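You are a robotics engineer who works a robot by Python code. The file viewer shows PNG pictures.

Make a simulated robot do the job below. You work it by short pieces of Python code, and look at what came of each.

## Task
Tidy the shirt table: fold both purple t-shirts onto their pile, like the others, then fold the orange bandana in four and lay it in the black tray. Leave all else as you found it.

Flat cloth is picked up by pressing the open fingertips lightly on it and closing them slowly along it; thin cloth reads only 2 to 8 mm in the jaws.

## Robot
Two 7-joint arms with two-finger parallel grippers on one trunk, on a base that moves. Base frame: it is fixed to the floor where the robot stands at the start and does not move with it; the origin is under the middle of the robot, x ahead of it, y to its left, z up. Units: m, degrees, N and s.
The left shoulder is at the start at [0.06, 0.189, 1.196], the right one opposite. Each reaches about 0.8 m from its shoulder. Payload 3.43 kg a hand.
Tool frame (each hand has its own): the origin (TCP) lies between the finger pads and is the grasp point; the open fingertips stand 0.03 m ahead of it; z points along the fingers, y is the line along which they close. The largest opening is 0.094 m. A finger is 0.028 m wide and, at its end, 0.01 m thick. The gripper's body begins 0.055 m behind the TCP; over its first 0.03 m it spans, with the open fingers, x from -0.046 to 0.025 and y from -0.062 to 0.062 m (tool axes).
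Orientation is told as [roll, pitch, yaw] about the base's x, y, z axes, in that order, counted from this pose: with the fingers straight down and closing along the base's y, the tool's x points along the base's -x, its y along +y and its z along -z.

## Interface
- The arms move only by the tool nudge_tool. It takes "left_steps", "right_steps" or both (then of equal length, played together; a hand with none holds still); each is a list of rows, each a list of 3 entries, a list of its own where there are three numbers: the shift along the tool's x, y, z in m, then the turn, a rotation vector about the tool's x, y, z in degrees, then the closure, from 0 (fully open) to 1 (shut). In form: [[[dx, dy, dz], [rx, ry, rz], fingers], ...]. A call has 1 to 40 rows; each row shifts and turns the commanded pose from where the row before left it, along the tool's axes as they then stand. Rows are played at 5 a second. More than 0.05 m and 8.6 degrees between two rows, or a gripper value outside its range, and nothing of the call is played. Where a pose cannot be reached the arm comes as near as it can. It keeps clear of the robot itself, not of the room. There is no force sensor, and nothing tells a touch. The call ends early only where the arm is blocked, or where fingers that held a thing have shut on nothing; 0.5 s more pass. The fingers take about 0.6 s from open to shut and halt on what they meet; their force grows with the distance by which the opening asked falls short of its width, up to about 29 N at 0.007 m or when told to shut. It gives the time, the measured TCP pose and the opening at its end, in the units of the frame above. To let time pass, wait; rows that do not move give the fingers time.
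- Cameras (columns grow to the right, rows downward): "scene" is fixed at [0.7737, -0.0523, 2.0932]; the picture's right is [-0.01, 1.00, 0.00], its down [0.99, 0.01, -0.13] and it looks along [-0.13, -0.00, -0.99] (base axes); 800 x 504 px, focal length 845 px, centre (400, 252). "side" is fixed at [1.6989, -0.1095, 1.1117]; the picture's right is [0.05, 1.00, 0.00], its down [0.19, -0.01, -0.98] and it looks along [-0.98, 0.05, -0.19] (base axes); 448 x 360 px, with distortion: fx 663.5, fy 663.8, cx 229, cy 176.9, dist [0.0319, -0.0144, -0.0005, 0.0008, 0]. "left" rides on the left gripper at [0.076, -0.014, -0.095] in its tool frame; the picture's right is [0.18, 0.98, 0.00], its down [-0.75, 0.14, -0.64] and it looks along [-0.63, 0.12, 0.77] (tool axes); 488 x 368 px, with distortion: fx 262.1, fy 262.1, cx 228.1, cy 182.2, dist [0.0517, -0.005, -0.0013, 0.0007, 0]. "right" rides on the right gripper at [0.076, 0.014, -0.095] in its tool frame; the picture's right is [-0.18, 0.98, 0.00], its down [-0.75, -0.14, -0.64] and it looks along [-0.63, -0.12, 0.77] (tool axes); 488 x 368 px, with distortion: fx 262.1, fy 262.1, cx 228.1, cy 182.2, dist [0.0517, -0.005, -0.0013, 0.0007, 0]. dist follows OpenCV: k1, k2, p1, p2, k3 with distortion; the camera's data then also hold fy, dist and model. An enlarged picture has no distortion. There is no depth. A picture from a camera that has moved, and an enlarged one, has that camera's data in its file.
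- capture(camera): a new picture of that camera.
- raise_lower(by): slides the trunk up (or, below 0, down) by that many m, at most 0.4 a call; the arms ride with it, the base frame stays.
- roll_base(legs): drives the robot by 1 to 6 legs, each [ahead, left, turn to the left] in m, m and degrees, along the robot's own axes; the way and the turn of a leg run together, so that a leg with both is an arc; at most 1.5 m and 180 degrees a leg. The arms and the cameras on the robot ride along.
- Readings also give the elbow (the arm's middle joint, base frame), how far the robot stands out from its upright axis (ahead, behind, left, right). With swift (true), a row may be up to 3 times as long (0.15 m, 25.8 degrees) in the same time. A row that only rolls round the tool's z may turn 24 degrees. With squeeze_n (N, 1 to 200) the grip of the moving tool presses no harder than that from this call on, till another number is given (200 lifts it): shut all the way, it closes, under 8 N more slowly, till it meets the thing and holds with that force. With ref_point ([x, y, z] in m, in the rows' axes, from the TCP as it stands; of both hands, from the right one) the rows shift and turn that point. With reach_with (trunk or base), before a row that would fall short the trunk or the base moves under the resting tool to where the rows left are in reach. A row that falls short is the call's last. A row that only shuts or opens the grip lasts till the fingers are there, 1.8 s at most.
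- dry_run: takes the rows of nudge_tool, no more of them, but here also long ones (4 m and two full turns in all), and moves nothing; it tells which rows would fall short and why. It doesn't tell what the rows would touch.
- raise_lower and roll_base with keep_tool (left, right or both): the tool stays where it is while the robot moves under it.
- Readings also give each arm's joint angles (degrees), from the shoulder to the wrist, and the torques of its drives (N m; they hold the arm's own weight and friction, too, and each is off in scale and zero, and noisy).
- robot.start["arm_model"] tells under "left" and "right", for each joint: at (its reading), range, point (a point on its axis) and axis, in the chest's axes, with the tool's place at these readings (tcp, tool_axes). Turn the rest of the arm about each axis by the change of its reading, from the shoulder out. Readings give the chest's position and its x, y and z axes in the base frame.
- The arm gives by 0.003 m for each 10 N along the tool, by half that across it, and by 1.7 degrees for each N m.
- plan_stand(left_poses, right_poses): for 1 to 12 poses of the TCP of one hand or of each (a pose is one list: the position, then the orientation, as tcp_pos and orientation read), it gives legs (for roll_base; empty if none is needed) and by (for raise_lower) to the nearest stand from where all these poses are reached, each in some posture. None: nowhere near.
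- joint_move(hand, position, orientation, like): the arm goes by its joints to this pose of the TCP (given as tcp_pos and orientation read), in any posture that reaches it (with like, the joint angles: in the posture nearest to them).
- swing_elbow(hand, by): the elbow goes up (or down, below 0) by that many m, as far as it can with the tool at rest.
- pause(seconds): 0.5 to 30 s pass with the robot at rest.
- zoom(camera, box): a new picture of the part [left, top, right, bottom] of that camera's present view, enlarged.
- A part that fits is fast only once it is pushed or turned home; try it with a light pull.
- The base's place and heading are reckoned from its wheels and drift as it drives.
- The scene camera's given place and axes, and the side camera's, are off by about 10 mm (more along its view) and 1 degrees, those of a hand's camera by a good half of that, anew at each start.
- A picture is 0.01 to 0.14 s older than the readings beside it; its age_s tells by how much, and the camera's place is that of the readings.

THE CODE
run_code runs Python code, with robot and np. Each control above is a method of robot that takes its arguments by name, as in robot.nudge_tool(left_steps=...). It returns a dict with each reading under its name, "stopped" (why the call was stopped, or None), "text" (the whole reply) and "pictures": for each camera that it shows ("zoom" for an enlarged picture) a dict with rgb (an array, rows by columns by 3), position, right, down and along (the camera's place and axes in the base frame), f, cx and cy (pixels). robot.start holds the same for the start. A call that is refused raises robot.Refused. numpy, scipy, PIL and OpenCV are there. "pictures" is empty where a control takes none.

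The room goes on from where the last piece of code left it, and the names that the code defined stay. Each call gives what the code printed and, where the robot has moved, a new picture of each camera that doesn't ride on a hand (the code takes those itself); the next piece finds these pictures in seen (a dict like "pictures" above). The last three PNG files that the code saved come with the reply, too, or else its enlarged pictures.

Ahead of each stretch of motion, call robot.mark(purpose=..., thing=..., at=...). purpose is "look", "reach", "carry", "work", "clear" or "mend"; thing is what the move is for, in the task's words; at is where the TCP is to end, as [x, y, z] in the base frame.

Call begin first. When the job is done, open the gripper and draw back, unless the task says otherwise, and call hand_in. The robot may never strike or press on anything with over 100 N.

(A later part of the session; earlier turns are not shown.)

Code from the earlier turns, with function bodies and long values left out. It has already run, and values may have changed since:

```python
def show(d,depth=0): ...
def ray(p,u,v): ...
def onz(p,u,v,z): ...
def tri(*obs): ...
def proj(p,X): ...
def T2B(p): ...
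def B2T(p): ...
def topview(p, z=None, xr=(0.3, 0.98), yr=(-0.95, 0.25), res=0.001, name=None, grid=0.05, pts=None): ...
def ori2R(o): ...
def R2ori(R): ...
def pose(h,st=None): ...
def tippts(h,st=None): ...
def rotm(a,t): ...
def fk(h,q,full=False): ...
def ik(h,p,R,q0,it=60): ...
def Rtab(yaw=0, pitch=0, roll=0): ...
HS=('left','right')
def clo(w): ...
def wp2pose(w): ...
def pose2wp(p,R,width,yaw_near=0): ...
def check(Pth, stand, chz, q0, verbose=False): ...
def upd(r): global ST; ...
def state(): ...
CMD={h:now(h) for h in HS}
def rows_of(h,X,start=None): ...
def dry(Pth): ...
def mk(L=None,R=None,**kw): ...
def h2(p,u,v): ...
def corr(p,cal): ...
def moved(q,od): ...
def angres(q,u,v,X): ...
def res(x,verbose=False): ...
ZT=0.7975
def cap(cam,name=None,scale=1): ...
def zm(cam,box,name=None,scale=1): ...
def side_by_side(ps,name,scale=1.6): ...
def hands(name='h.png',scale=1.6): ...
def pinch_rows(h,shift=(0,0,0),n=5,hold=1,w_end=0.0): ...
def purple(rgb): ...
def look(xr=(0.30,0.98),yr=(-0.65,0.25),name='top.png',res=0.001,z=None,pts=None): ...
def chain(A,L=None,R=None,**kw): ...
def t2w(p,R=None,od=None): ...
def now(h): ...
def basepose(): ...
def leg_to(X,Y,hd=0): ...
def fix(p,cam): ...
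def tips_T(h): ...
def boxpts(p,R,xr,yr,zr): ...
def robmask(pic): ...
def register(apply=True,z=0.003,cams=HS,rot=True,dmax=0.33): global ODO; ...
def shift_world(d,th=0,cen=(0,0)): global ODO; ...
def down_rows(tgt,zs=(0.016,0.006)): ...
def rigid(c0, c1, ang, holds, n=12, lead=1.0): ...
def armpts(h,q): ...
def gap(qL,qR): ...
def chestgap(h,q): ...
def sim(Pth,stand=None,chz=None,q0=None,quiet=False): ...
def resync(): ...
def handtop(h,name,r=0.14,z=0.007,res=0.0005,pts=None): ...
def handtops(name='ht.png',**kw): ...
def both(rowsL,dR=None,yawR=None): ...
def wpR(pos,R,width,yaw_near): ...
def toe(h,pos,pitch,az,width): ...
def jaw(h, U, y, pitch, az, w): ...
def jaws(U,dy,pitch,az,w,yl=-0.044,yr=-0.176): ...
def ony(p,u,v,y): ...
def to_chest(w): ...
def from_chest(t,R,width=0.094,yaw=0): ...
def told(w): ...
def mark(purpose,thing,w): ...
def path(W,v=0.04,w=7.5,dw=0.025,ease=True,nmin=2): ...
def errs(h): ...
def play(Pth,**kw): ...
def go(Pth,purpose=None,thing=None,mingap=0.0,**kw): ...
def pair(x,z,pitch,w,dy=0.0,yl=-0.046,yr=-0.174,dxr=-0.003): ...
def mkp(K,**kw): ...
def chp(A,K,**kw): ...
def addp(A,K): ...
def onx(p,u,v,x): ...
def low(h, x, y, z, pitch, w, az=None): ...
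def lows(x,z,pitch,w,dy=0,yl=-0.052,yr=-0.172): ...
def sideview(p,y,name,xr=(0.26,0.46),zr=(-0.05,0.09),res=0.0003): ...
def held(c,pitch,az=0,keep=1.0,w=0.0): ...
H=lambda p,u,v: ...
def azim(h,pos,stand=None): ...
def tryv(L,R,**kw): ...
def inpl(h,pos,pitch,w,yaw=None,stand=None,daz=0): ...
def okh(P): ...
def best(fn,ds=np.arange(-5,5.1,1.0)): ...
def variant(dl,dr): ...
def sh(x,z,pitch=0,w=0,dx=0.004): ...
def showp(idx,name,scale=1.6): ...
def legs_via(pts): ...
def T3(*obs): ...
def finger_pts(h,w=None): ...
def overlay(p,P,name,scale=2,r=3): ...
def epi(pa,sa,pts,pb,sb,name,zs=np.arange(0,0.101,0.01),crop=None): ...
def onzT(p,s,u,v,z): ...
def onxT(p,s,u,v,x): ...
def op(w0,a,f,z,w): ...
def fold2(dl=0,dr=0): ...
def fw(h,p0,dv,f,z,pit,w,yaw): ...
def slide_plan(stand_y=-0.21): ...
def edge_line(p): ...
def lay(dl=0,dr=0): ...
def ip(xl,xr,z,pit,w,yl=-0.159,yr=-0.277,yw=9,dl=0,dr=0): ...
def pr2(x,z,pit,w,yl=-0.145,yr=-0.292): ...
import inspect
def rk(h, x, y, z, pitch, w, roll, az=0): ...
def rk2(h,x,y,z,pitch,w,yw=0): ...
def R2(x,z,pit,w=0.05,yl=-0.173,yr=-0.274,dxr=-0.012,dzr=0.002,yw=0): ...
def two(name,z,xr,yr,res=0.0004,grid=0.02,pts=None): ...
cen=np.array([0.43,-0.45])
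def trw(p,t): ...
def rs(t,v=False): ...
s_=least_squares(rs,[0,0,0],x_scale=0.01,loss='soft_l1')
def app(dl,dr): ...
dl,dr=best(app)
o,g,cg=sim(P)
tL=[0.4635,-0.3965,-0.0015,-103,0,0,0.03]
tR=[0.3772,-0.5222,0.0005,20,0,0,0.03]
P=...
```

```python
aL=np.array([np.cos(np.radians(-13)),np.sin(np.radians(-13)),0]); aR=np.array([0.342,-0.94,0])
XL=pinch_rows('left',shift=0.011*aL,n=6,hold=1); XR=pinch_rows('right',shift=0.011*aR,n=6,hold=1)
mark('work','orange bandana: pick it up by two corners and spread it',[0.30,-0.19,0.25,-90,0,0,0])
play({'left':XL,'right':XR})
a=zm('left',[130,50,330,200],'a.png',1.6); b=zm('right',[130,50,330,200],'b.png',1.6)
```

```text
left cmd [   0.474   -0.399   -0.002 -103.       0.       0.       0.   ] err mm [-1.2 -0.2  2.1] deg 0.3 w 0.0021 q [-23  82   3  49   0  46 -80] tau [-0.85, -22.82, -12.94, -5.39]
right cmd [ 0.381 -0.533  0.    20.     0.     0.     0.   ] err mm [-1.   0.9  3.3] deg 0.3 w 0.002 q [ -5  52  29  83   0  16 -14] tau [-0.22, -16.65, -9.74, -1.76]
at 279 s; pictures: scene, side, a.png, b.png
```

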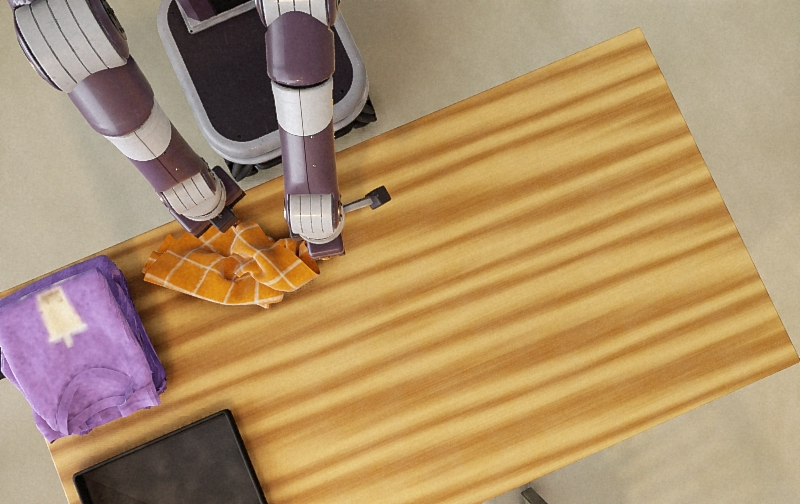

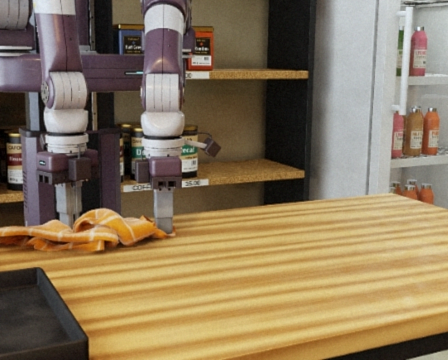

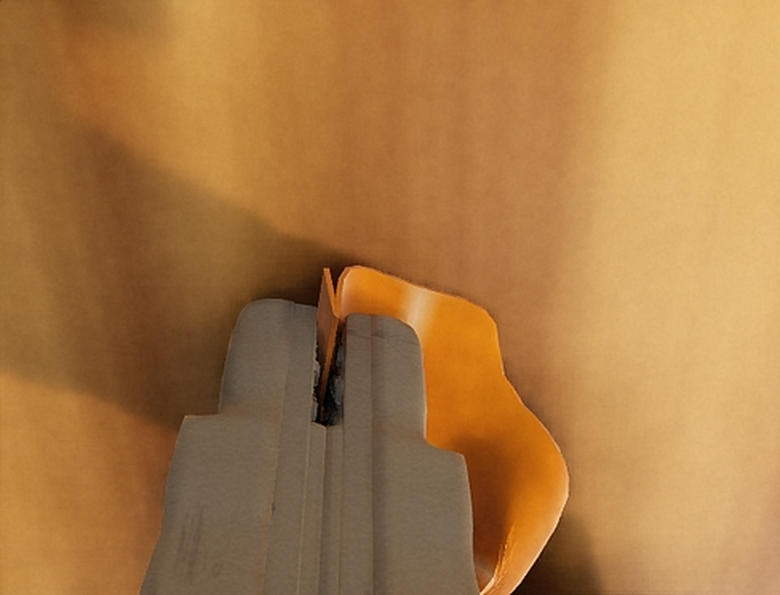

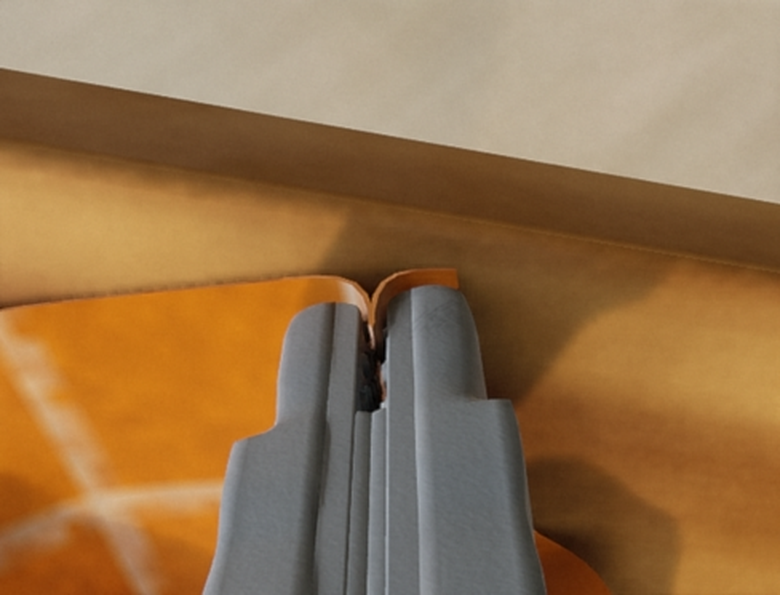

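```python
K=[([0.470,-0.390,0.06,-101,0,0,0],[0.381,-0.533,0.05,30,0,0,0]),
   ([0.435,-0.315,0.18,-95,0,0,0],[0.378,-0.527,0.17,64,0,0,0]),
   ([0.365,-0.252,0.235,-90,0,0,0],[0.355,-0.518,0.235,86,0,0,0]),
   ([0.312,-0.240,0.205,-90,0,0,0],[0.312,-0.518,0.205,90,0,0,0])]
P=mkp(K,v=0.035); o,g,cg=sim(P)
for h in HS: print(np.round(o[h][1][:,3:]).astype(int).T)
r=go(P)
if r: hands('c.png'); d=zm('side',[0,20,260,290],'b.png',1.8)
```

```text
SIM n 13 ik {'left': 0.0002, 'right': 0.0003} arm gap [0.058 0.06  0.065 0.072 0.082 0.093 0.105 0.118 0.132 0.146 0.157 0.163
 0.164] chest gap {'left': 0.175, 'right': 0.169}
[[ 50  56  61  66  71  76  81  86  92  98 105 111 113]
 [  0   0   0   0   0   0   0   0   0   0   0   0   0]
 [ 47  46  46  46  45  45  45  44  44  42  39  33  30]
 [-80 -79 -79 -79 -79 -79 -80 -80 -80 -80 -81 -81 -81]]
[[ 83  86  89  91  93  94  95  97  98 100 103 108 110]
 [  0   0   0   0   0   0   0   0   0   0   0   0   0]
 [ 17  19  22  24  27  30  32  35  38  40  38  33  30]
 [-18 -23 -30 -37 -44 -51 -57 -64 -70 -76 -80 -82 -82]]
SIM n 13 ik {'left': 0.0002, 'right': 0.0003} arm gap [0.058 0.06  0.065 0.072 0.082 0.093 0.105 0.118 0.132 0.146 0.157 0.163
 0.164] chest gap {'left': 0.175, 'right': 0.169}
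DRY: every row is in reach
left cmd [  0.312  -0.24    0.205 -90.     -0.     -0.      0.   ] err mm [-1.1  1.1  0.4] deg 0.3 w 0.0021 q [ -9  17  20 113   0  30 -82] tau [-1.35, -14.11, -11.64, -5.0]
right cmd [ 0.312 -0.518  0.205 90.    -0.    -0.     0.   ] err mm [-1.2  0.6  0.7] deg 0.2 w 0.002 q [ -8  13  26 111   0  30 -81] tau [-0.37, -13.02, -11.75, -2.95]
at 283 s; pictures: scene, side, c.png, b.png
```

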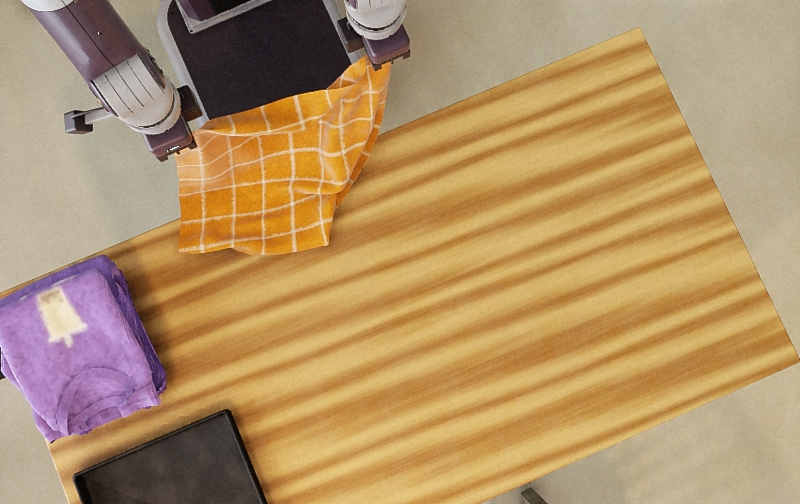

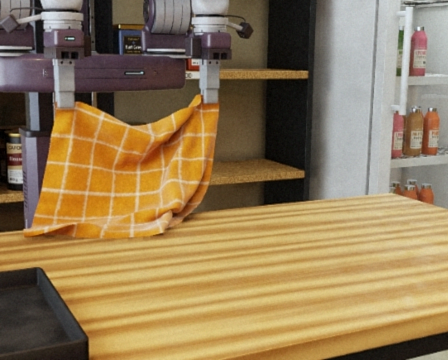

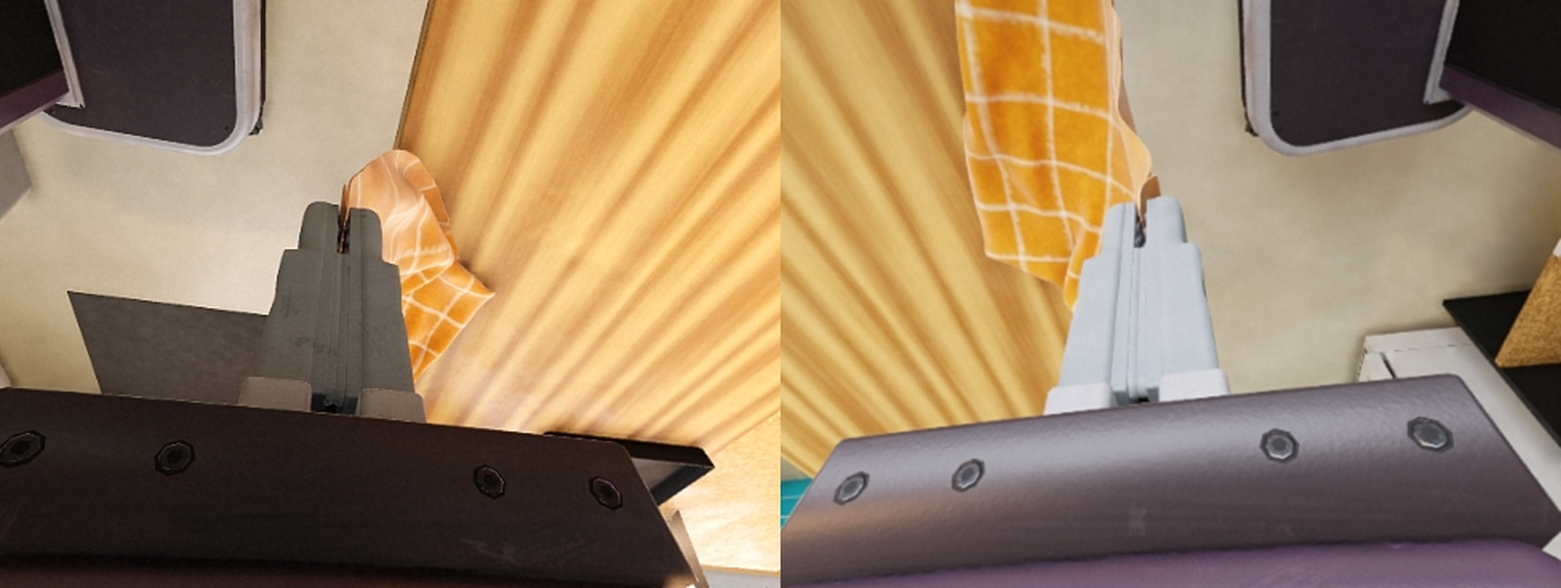

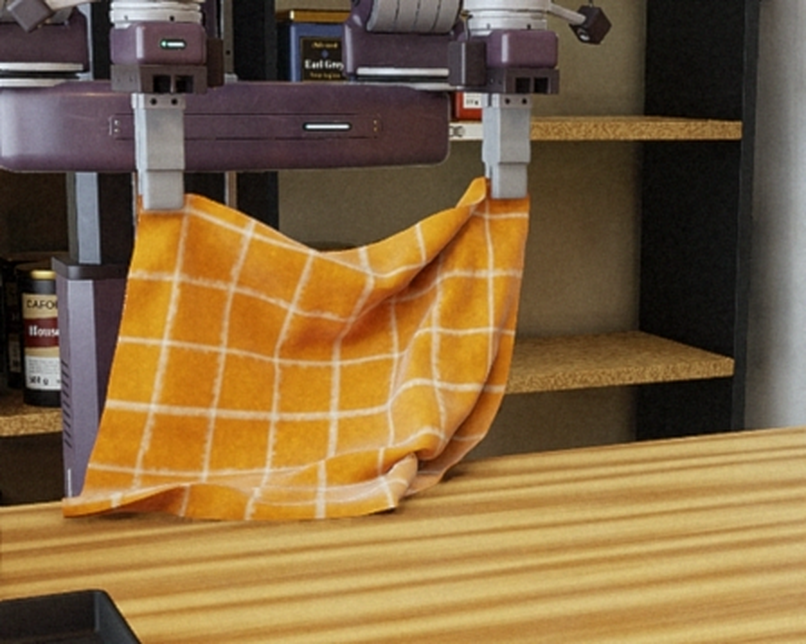

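```python
sz=zm('scene',[160,40,410,270],'a.png',1.5)
d=zm('side',[10,80,240,250],'b.png',2.2)
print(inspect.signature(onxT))
```

```text
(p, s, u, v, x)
at 283 s; pictures: a.png, b.png
```

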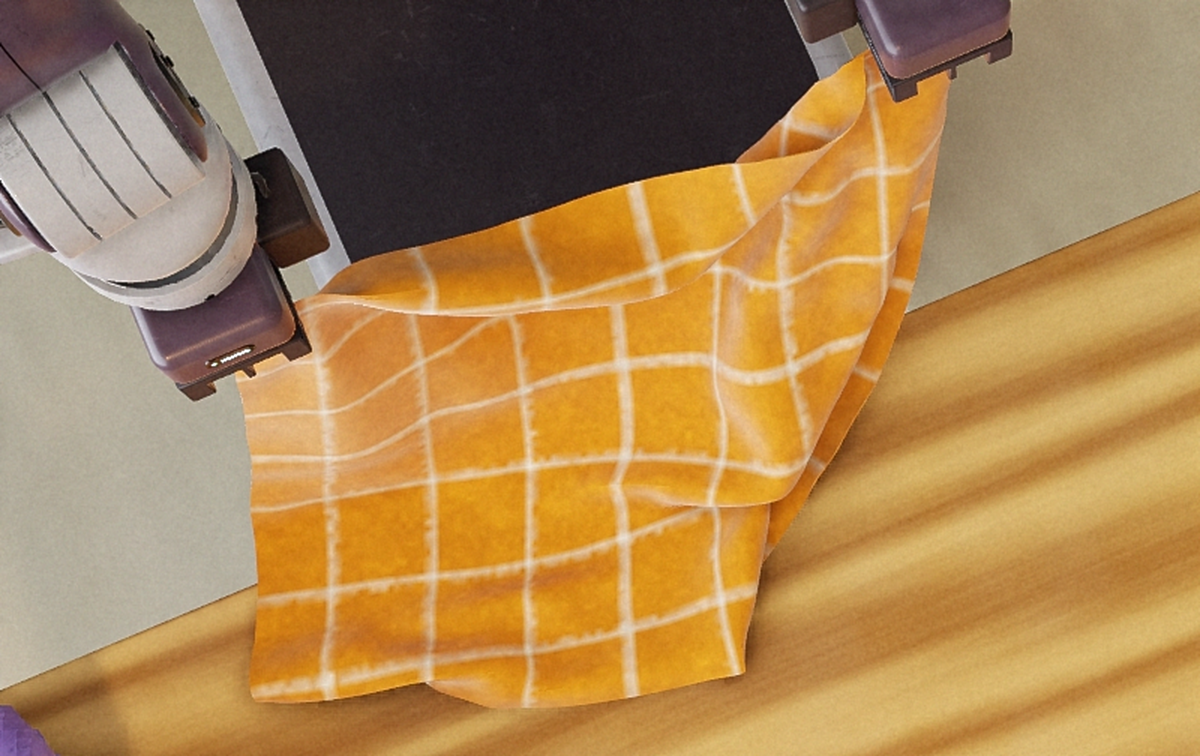

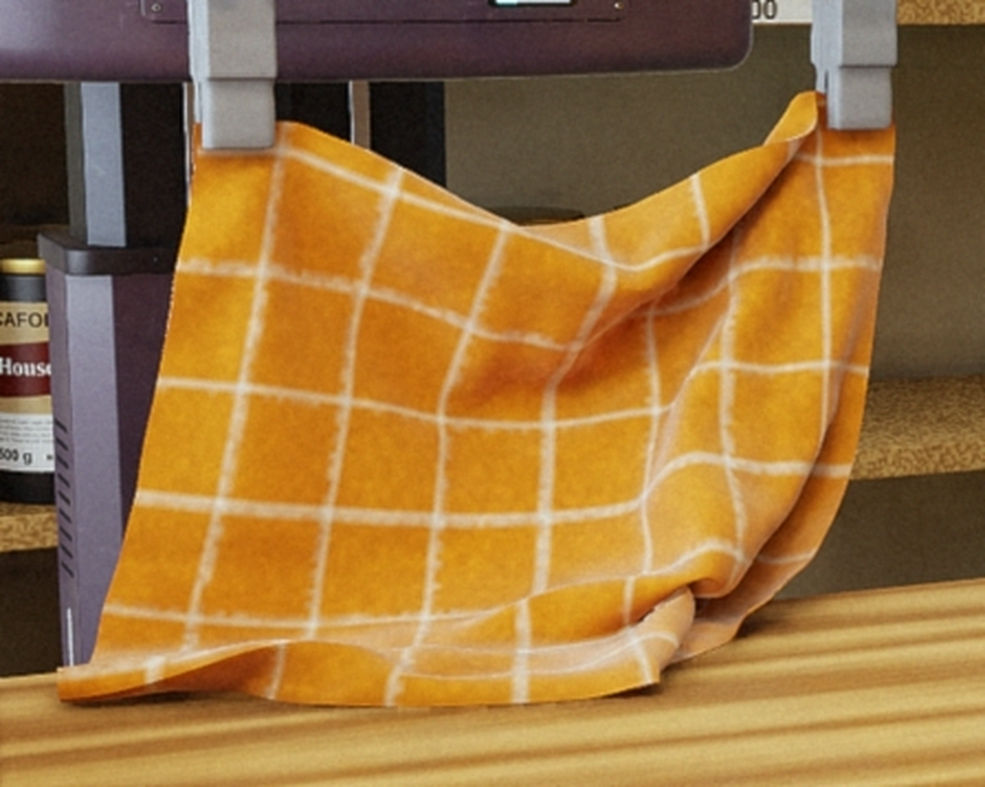

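```python
pts=[onzT(sz,1.5,u,v,0.008) for u,v in ((258,602),(331,594),(430,577),(529,566),(624,540))]; print(np.round(np.linalg.norm(np.diff(pts,axis=0),axis=1),4))
pts=[onzT(sz,1.5,u,v,0.012) for u,v in ((253,694),(327,682),(430,663),(530,650),(628,631),(722,602))]; print(np.round(np.linalg.norm(np.diff(pts,axis=0),axis=1),4))
pts=[T3((sz,1.5,*s),(d,2.2,*t)) for s,t in (((326,412),(242,390)),((329,458),(218,505)),((331,500),(193,617)),((427,413),(328,513)),((526,390),(437,520)),((620,362),(547,520)))]
for p in pts: print(p)
pts=[onxT(d,2.2,u,v,0.325) for u,v in ((178,266),(158,382),(136,497),(103,611))]; print(pts,np.round(np.linalg.norm(np.diff(pts,axis=0),axis=1),4))
pts=[onxT(d,2.2,u,v,0.33) for u,v in ((136,497),(218,505),(328,513),(437,520),(547,520))]; print(np.round(np.linalg.norm(np.diff(pts,axis=0),axis=1),4))
```

```text
[0.0341 0.0466 0.0464 0.0457]
[0.0345 0.0483 0.0465 0.0461 0.0455]
(array([ 0.3238, -0.5237,  0.1071]), array([1.5, 1.5]))
(array([ 0.3295, -0.5366,  0.0604]), array([1.7, 1.7]))
(array([ 0.3351, -0.5496,  0.0151]), array([2.1, 2.1]))
(array([ 0.3251, -0.4895,  0.0519]), array([2., 2.]))
(array([ 0.3313, -0.4443,  0.0461]), array([1.7, 1.7]))
(array([ 0.3359, -0.3984,  0.043 ]), array([0., 0.]))
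[array([ 0.325, -0.549,  0.161]), array([ 0.325, -0.56 ,  0.113]), array([ 0.325, -0.571,  0.066]), array([ 0.325, -0.586,  0.02 ])] [0.0492 0.0483 0.0484]
[0.0335 0.0457 0.0475 0.0492]
at 283 s; pictures: none, as the robot has not moved
```

```python
yl,yr=-0.225,-0.533
K=[([0.27,yl-0.004,0.215,-90,0,0,0],[0.27,yr+0.004,0.215,90,0,0,0]),
   ([0.245,yl,0.17,-90,0,0,0],[0.245,yr,0.17,90,0,0,0]),
   ([0.265,yl,0.09,-90,0,0,0],[0.265,yr,0.09,90,0,0,0]),
   ([0.305,yl,0.045,-90,0,0,0],[0.305,yr,0.045,90,0,0,0])]
P=mkp(K,v=0.03); o,g,cg=sim(P)
for h in HS: print(np.round(o[h][1][:,3:]).astype(int).T)
r=go(P,'work','orange bandana: hang it out flat')
if r: hands('c.png'); d=zm('side',[0,100,260,290],'b.png',1.8); sz=zm('scene',[140,40,430,270],'a.png',1.3)
```

```text
SIM n 10 ik {'left': 0.0002, 'right': 0.0003} arm gap [0.171 0.185 0.191 0.194 0.194 0.194 0.194 0.194 0.194 0.194] chest gap {'left': 0.128, 'right': 0.124}
[[115 121 124 124 122 119 115 110 105 102]
 [  0   0   0   0   0   0   0   0   0   0]
 [ 29  27  22  16  12   8   6   5   6   7]
 [-82 -82 -82 -82 -82 -83 -83 -83 -83 -84]]
[[113 118 121 122 120 116 112 107 101  99]
 [  0   0   0   0   0   0   0   0   0   0]
 [ 30  28  23  17  13   9   7   6   7   8]
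 [-82 -83 -83 -83 -83 -83 -83 -84 -84 -84]]
SIM n 10 ik {'left': 0.0002, 'right': 0.0003} arm gap [0.171 0.185 0.191 0.194 0.194 0.194 0.194 0.194 0.194 0.194] chest gap {'left': 0.128, 'right': 0.124}
DRY: every row is in reach
left cmd [  0.305  -0.225   0.045 -90.     -0.     -0.      0.   ] err mm [-1.2 -0.   0. ] deg 0.2 w 0.0021 q [ -6  38  32 102   1   7 -86] tau [-1.23, -18.5, -10.31, -1.94]
right cmd [ 0.305 -0.533  0.045 90.    -0.    -0.     0.   ] err mm [-1.8  0.2  1.6] deg 0.2 w 0.002 q [ -6  34  38 100  -2   7 -81] tau [-1.63, -15.46, -10.44, -1.73]
at 287 s; pictures: scene, side, c.png, b.png, a.png
```

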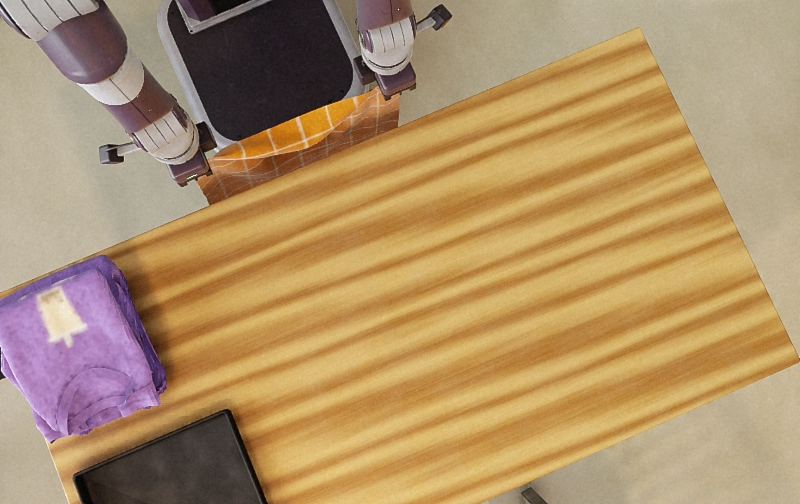

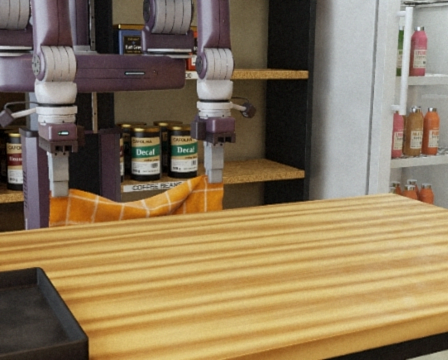

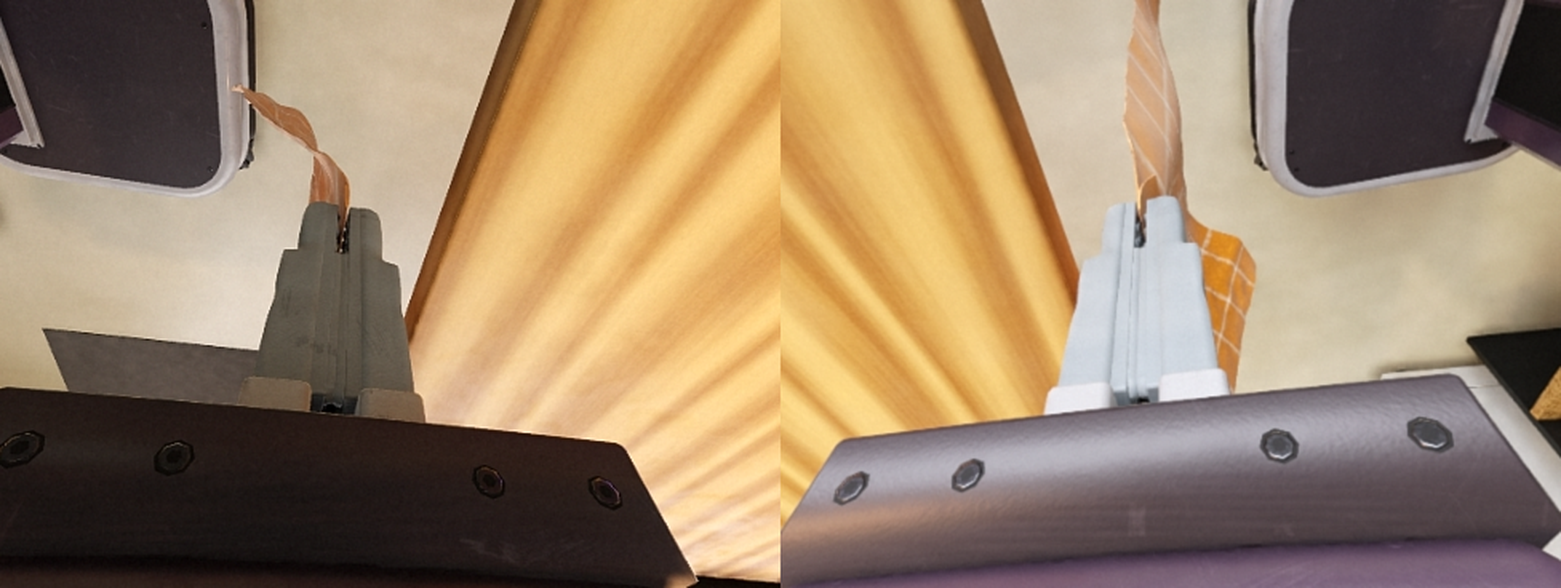

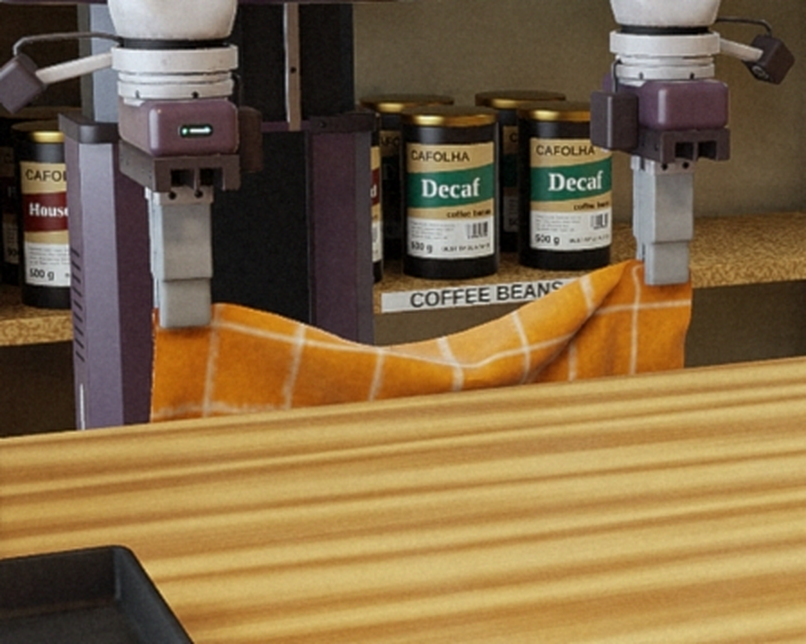

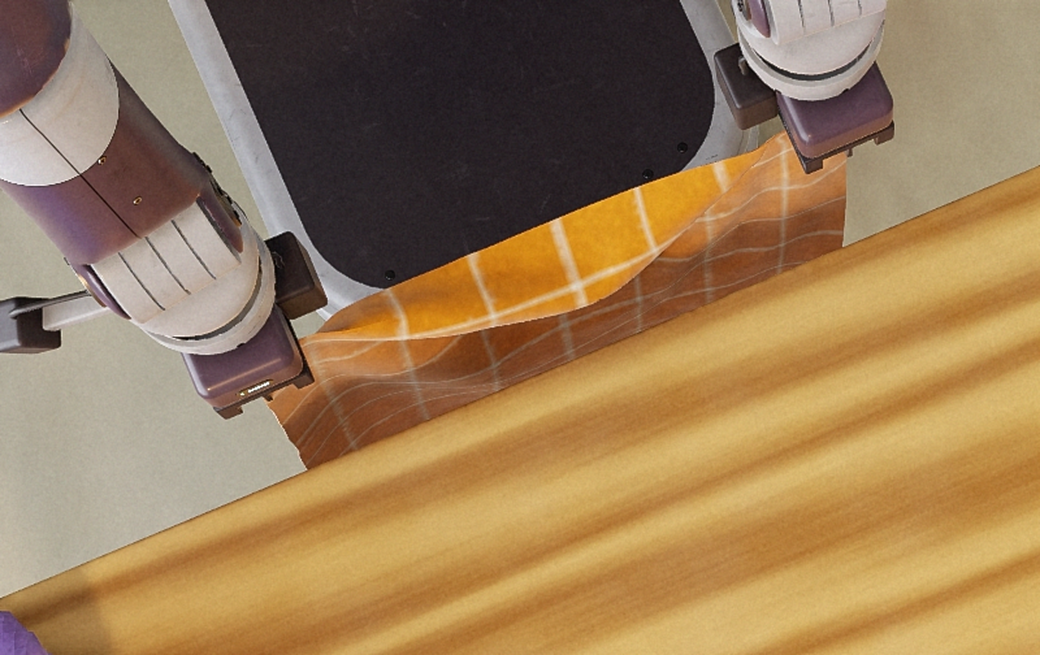

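```python
E=[T3((sz,1.3,*s),(d,1.8,*t)) for s,t in (((555,220),(441,339)),((637,187),(515,313)),((714,162),(585,277)),((782,135),(636,263)))]
for e in E: print(e)
print(np.linalg.norm(np.diff([e[0] for e in E],axis=0),axis=1))
for (u,v),z in (((388,289),0.035),((471,255),0.025),((555,220),0.022),((637,187),0.03),((714,162),0.045)): print(onzT(sz,1.3,u,v,z))
for h in HS: print(np.round(tips_T(h),4)[:4]-[0,0,ZT])
```

```text
(array([ 0.2842, -0.3717,  0.0183]), array([1.1, 1.1]))
(array([ 0.2891, -0.324 ,  0.0318]), array([0.8, 0.8]))
(array([ 0.3   , -0.2812,  0.0538]), array([0.3, 0.3]))
(array([ 0.302 , -0.2447,  0.0603]), array([1.4, 1.4]))
[0.0498 0.0493 0.0371]
[ 0.2898 -0.4666  0.035 ]
[ 0.2868 -0.4195  0.025 ]
[ 0.2858 -0.3706  0.022 ]
[ 0.2888 -0.3232  0.03  ]
[ 0.2971 -0.2809  0.045 ]
[[ 0.3028 -0.238   0.045 ]
 [ 0.2928 -0.238   0.0451]
 [ 0.3028 -0.212   0.045 ]
 [ 0.2928 -0.212   0.045 ]]
[[ 0.3042 -0.5198  0.0466]
 [ 0.3142 -0.5198  0.0466]
 [ 0.3042 -0.5458  0.0466]
 [ 0.3142 -0.5458  0.0466]]
at 287 s; pictures: none, as the robot has not moved
```

```python
import time
def fold2(Yc,x0=0.385,n=7,yawf=-180,yawn=0,span=0.158):
    th=np.linspace(0,np.pi,n); y=Yc+span*np.cos(th); z=0.002+0.15*np.sin(th)
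    return {'left':np.array([[x0+0.163,a,b,yawf,0,0,0] for a,b in zip(y,z)]),'right':np.array([[x0+0.017,a,b,yawn,0,0,0] for a,b in zip(y,z)])}
t0=time.time(); res=[]
for hd in (-20,-30,-40,-50):
    for Xb in (0.05,0.10,0.15):
        for dY in (0.05,0.12,0.19,0.26):
            F=fold2(-0.38); q0={'left':[-10,40,20,95,0,20,-180-hd+10],'right':[-30,30,30,100,0,10,40]}
            o,g,cg=sim(F,stand=(Xb,-0.38+dY,hd),q0=q0,quiet=True)
            res.append((hd,Xb,dY,round(float(max(o[h][0].max() for h in HS)),4),round(float(g.min()),3),round(min(cg.values()),3)))
print(time.time()-t0)
for r_ in res:
    if r_[3]<0.01: print(r_)
```

```text
11.213379383087158
(-20, 0.05, 0.05, 0.0013, 0.018, np.float64(0.066))
(-20, 0.1, 0.05, 0.0003, 0.009, np.float64(0.019))
(-20, 0.1, 0.12, 0.0003, 0.016, np.float64(0.043))
(-20, 0.15, 0.05, 0.0003, -0.005, np.float64(-0.025))
(-20, 0.15, 0.12, 0.0003, 0.003, np.float64(-0.004))
(-30, 0.05, 0.05, 0.0011, -0.002, np.float64(0.031))
(-30, 0.05, 0.12, 0.0003, 0.029, np.float64(0.066))
(-30, 0.1, 0.05, 0.0003, -0.004, np.float64(-0.012))
(-30, 0.1, 0.12, 0.0003, 0.016, np.float64(0.022))
(-30, 0.1, 0.19, 0.0073, 0.027, np.float64(0.057))
(-30, 0.15, 0.05, 0.0003, -0.017, np.float64(-0.025))
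(-30, 0.15, 0.12, 0.0003, 0.005, np.float64(-0.021))
(-30, 0.15, 0.19, 0.0003, 0.013, np.float64(0.014))
(-40, 0.05, 0.05, 0.0019, -0.025, np.float64(-0.01))
(-40, 0.05, 0.12, 0.0003, 0.013, np.float64(0.035))
(-40, 0.05, 0.19, 0.0038, 0.03, np.float64(0.08))
(-40, 0.1, 0.05, 0.0003, -0.031, np.float64(-0.025))
(-40, 0.1, 0.12, 0.0003, 0.002, np.float64(-0.004))
(-40, 0.1, 0.19, 0.0003, 0.028, np.float64(0.041))
(-40, 0.15, 0.05, 0.0003, -0.048, np.float64(-0.046))
(-40, 0.15, 0.12, 0.0003, -0.01, np.float64(-0.025))
(-40, 0.15, 0.19, 0.0003, 0.018, np.float64(0.003))
(-40, 0.15, 0.26, 0.0097, 0.028, np.float64(0.048))
(-50, 0.05, 0.05, 0.0016, -0.052, np.float64(-0.044))
(-50, 0.05, 0.12, 0.0003, -0.013, np.float64(-0.002))
(-50, 0.05, 0.19, 0.0003, 0.02, np.float64(0.049))
(-50, 0.1, 0.05, 0.0003, -0.067, np.float64(-0.048))
(-50, 0.1, 0.12, 0.0006, -0.025, np.float64(-0.025))
(-50, 0.1, 0.19, 0.0003, 0.014, np.float64(0.019))
(-50, 0.1, 0.26, 0.0028, 0.031, np.float64(0.073))
(-50, 0.15, 0.05, 0.0003, -0.077, np.float64(-0.048))
(-50, 0.15, 0.12, 0.0003, -0.035, np.float64(-0.043))
(-50, 0.15, 0.19, 0.0003, 0.007, np.float64(-0.013))
(-50, 0.15, 0.26, 0.0003, 0.032, np.float64(0.041))
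at 287 s; pictures: none, as the robot has not moved
```

```python
yl,yr=-0.2165,-0.5405
K=[([0.325,yl-0.002,0.037,-90,0,0,0],[0.325,yr+0.002,0.038,90,0,0,0]),
   ([0.365,yl,0.02,-90,0,0,0],[0.365,yr,0.022,90,0,0,0]),
   ([0.42,yl,0.013,-90,0,0,0],[0.42,yr,0.015,90,0,0,0]),
   ([0.482,yl,0.013,-90,0,0,0],[0.482,yr,0.015,90,0,0,0])]
P=mkp(K,v=0.028)
r=go(P,'work','orange bandana: draw it flat over the table edge')
if r: hands('c.png'); d=zm('side',[0,130,300,300],'b.png',1.8); look((0.28,0.62),(-0.64,-0.12),'a.png',0.0005,0.005)
```

```text
SIM n 8 ik {'left': 0.0001, 'right': 0.0001} arm gap [0.203 0.209 0.21  0.21  0.21  0.21  0.21  0.21 ] chest gap {'left': 0.206, 'right': 0.201}
DRY: every row is in reach
left cmd [  0.482  -0.216   0.013 -90.     -0.     -0.      0.   ] err mm [-0.8  0.2  0.3] deg 0.4 w 0.0021 q [ -3  69  13  60   0  37 -88] tau [-0.96, -25.61, -13.59, -5.11]
right cmd [ 0.482 -0.54   0.015 90.    -0.    -0.     0.   ] err mm [-1.6  0.8  2.2] deg 0.2 w 0.002 q [ -3  66  18  60   0  36 -87] tau [-0.84, -23.5, -13.55, -3.14]
at 293 s; pictures: scene, side, c.png, b.png, a.png
```

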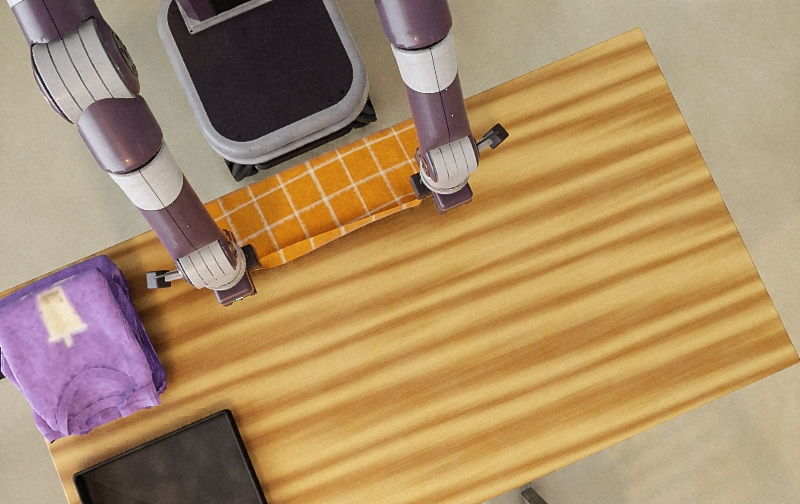

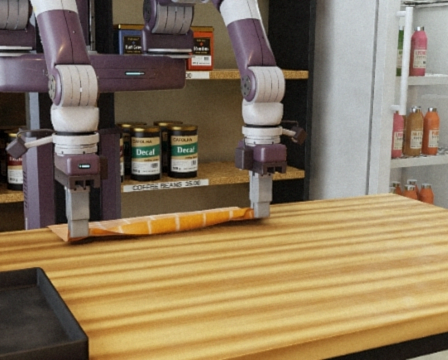

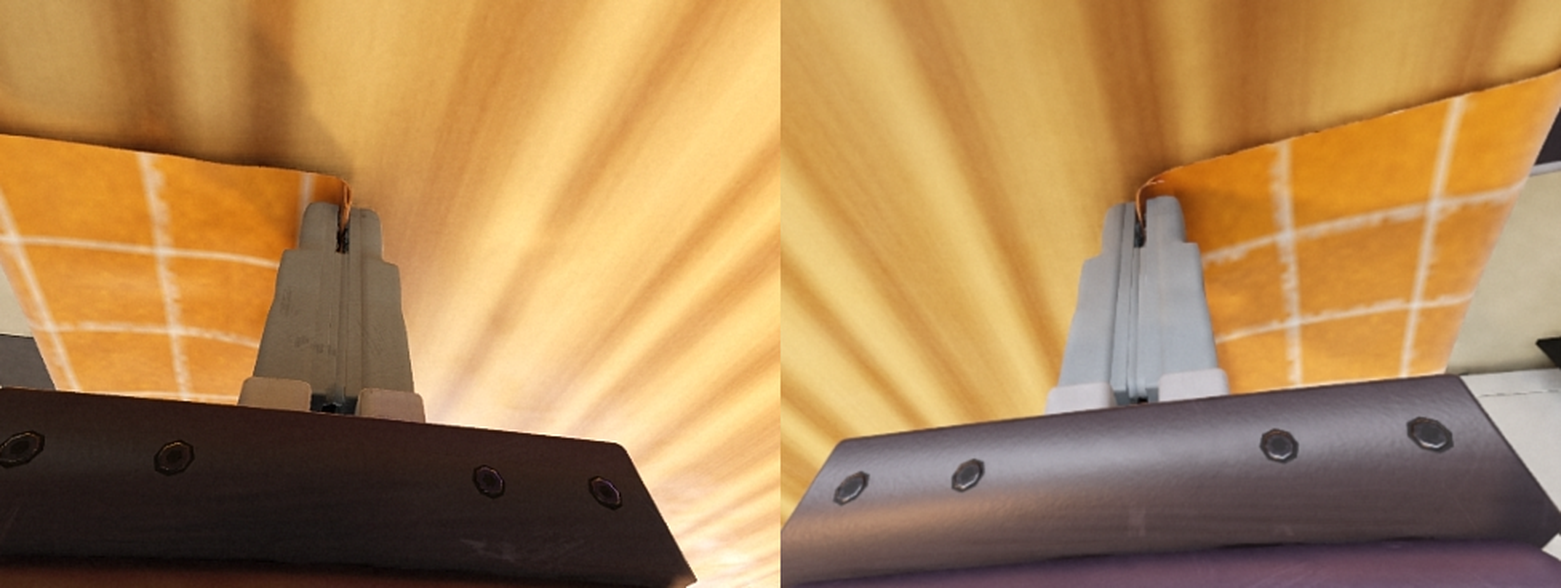

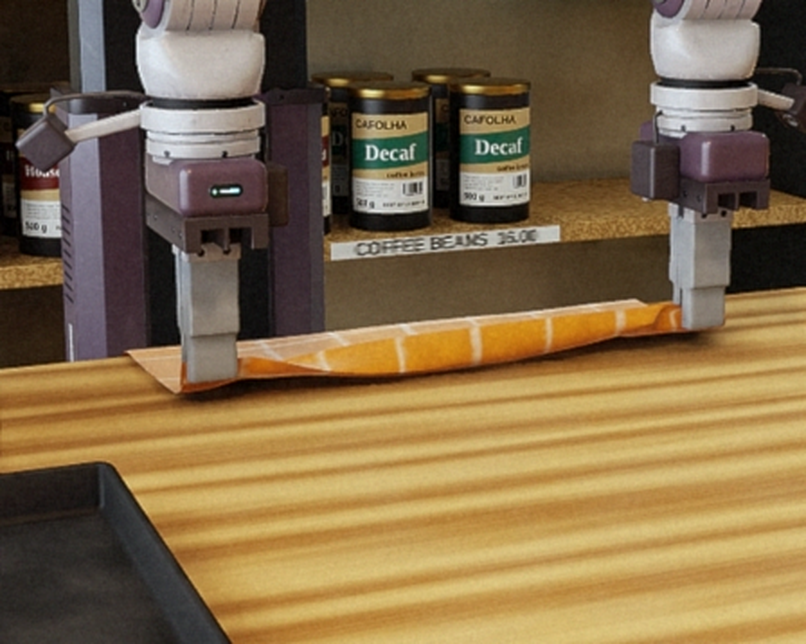

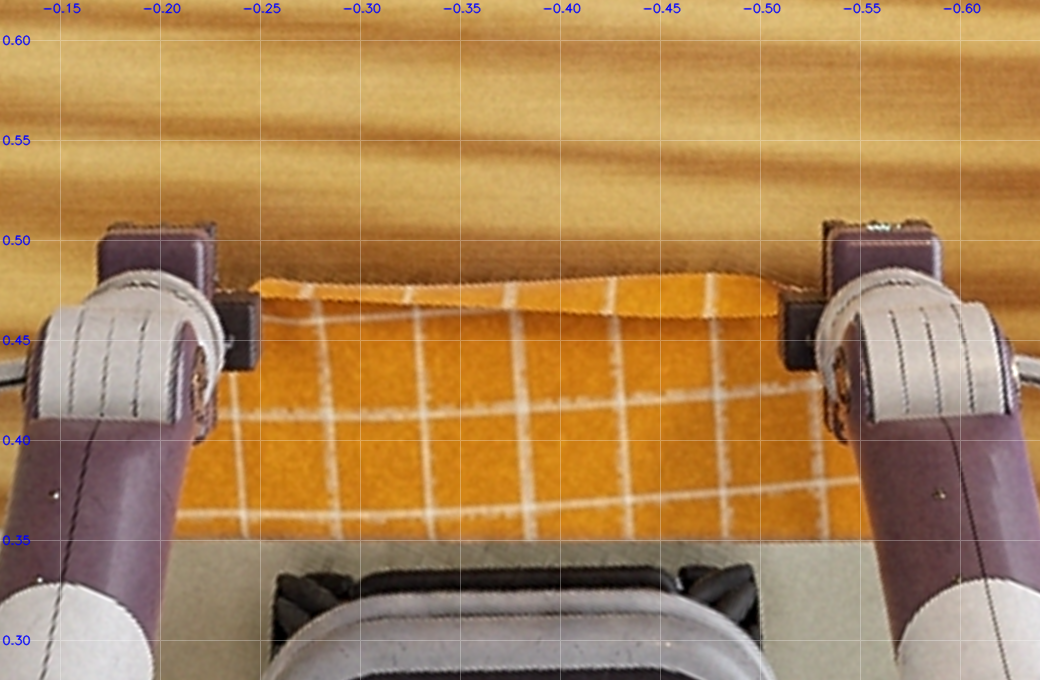

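```python
robot.mark(purpose='work',thing='orange bandana: draw it flat over the table edge',at=told([0.72,-0.2165,0.013,-90,0,0,0])[0])
bx,by,bh=basepose()
r=upd(robot.roll_base(legs=[leg_to(bx+0.238,by,bh)])); resync(); state()
hands('c.png'); d=zm('side',[0,130,340,330],'b.png',1.8); look((0.30,0.82),(-0.66,-0.10),'a.png',0.0005,0.003)
register(apply=False)
```

```text
t 295.9 base [ 0.164 -0.385  0.643] chest z 1.1998
left [  0.7241  -0.2181   0.013  -90.0566  -0.2003  -0.2998   0.0021] q [-3.3, 69.2, 13.2, 60.6, 0.4, 37.0, -87.7] tau [-1.03, -24.31, -13.97, -5.7, -0.07, 0.17, 0.0]
right [ 0.723  -0.5415  0.0166 90.0434 -0.     -0.      0.002 ] q [-2.8, 65.8, 18.0, 59.7, 0.1, 36.4, -86.7] tau [-0.67, -22.15, -14.15, -3.44, -0.11, 0.11, -0.13]
left shift mm [-9.5  1.4] ncc 0.856 15502
right shift mm [-8.3 -1.9] ncc 0.886 15921
joint [-9.   0.4] 0.30185453345241314 0.835108634285715
at 296 s; pictures: scene, side, c.png, b.png, a.png
```

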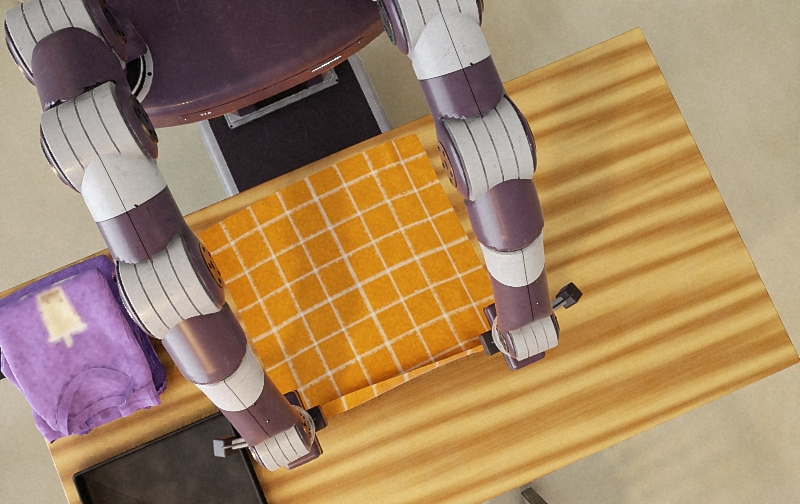

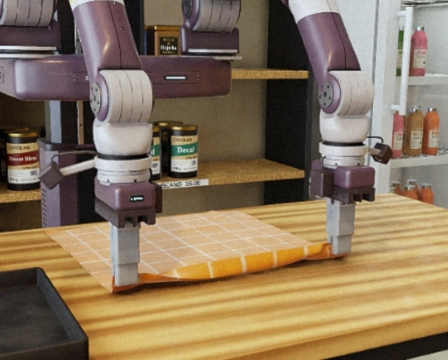

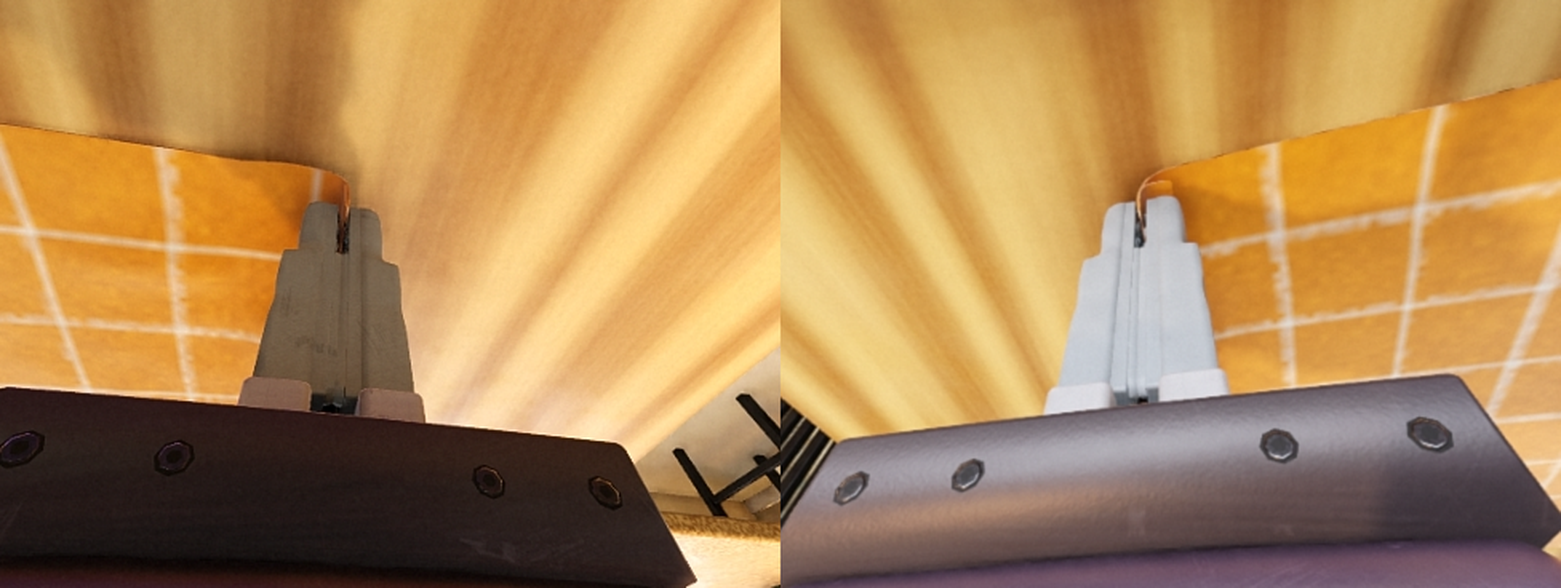

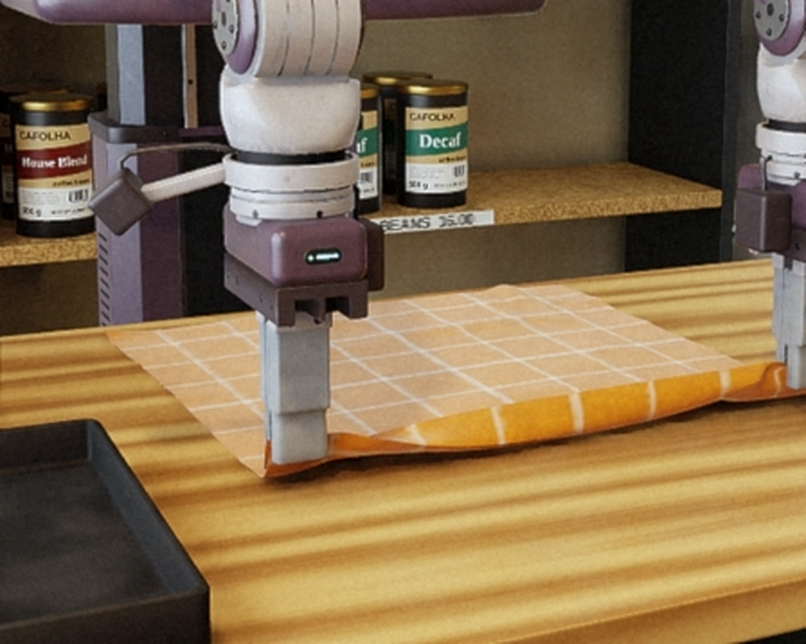

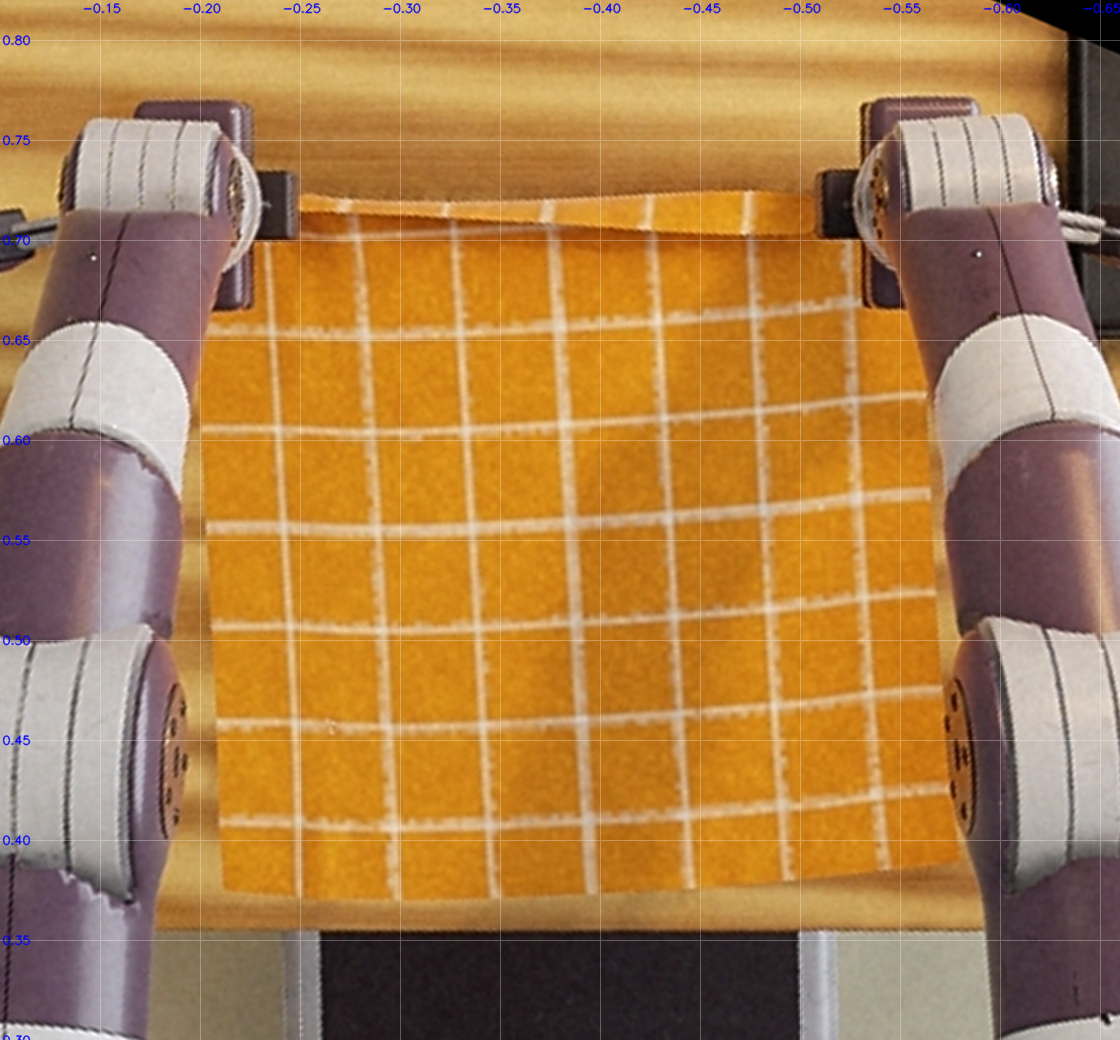

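```python
shift_world((-0.009,0.0)); resync()
sL=CMD['left'][:3].copy(); sR=CMD['right'][:3].copy(); eL=np.array([0.405,-0.2335]); eR=np.array([0.428,-0.557])
def fw(s,z,w=0):
    L=sL[:2]+(eL-sL[:2])*s; R=sR[:2]+(eR-sR[:2])*s
    return [*L,z,-90+4*s,0,0,w],[*R,z*0.96+0.002,90+4*s,0,0,w]
K=[fw(0.07,0.05),fw(0.25,0.105),fw(0.5,0.135),fw(0.76,0.10),fw(0.94,0.045),fw(1.0,0.014)]
P=mkp(K,v=0.028); o,g,cg=sim(P); print(np.round(o['left'][1][-4:]),np.round(o['right'][1][-4:]))
r=go(P,'work','orange bandana: first fold')
if r: hands('c.png'); d=zm('side',[0,130,340,330],'b.png',1.8); look((0.30,0.66),(-0.66,-0.10),'a.png',0.0005,0.005)
```

```text
SIM n 16 ik {'left': 0.0001, 'right': 0.0003} arm gap (0.191, 15) chest gap {'left': 0.084, 'right': 0.103}
[[ -9.  25.  42. 119.   0.  -6. -78.]
 [-10.  28.  45. 118.   0. -11. -77.]
 [-11.  32.  49. 116.   0. -16. -75.]
 [-12.  34.  50. 114.   0. -18. -75.]] [[ -4.  23.  46. 113.   0.  -2. -90.]
 [ -4.  26.  49. 113.  -0.  -7. -89.]
 [ -4.  29.  52. 111.  -0. -12. -89.]
 [ -4.  31.  53. 110.  -0. -14. -90.]]
SIM n 16 ik {'left': 0.0001, 'right': 0.0003} arm gap (0.191, 15) chest gap {'left': 0.084, 'right': 0.103}
DRY: every row is in reach
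left cmd [  0.405  -0.234   0.014 -86.     -0.     -0.      0.   ] err mm [-1.2  0.3  0.7] deg 0.2 w 0.0021 q [-12  30  54 114   0 -17 -74] tau [-1.3, -13.32, -7.83, 0.42]
right cmd [ 0.428 -0.557  0.015 94.    -0.    -0.     0.   ] err mm [ 0.3  0.2 -0.2] deg 0.2 w 0.002 q [ -3  30  53 111   0 -14 -90] tau [-0.55, -12.57, -8.16, -0.1]
at 300 s; pictures: scene, side, c.png, b.png, a.png
```

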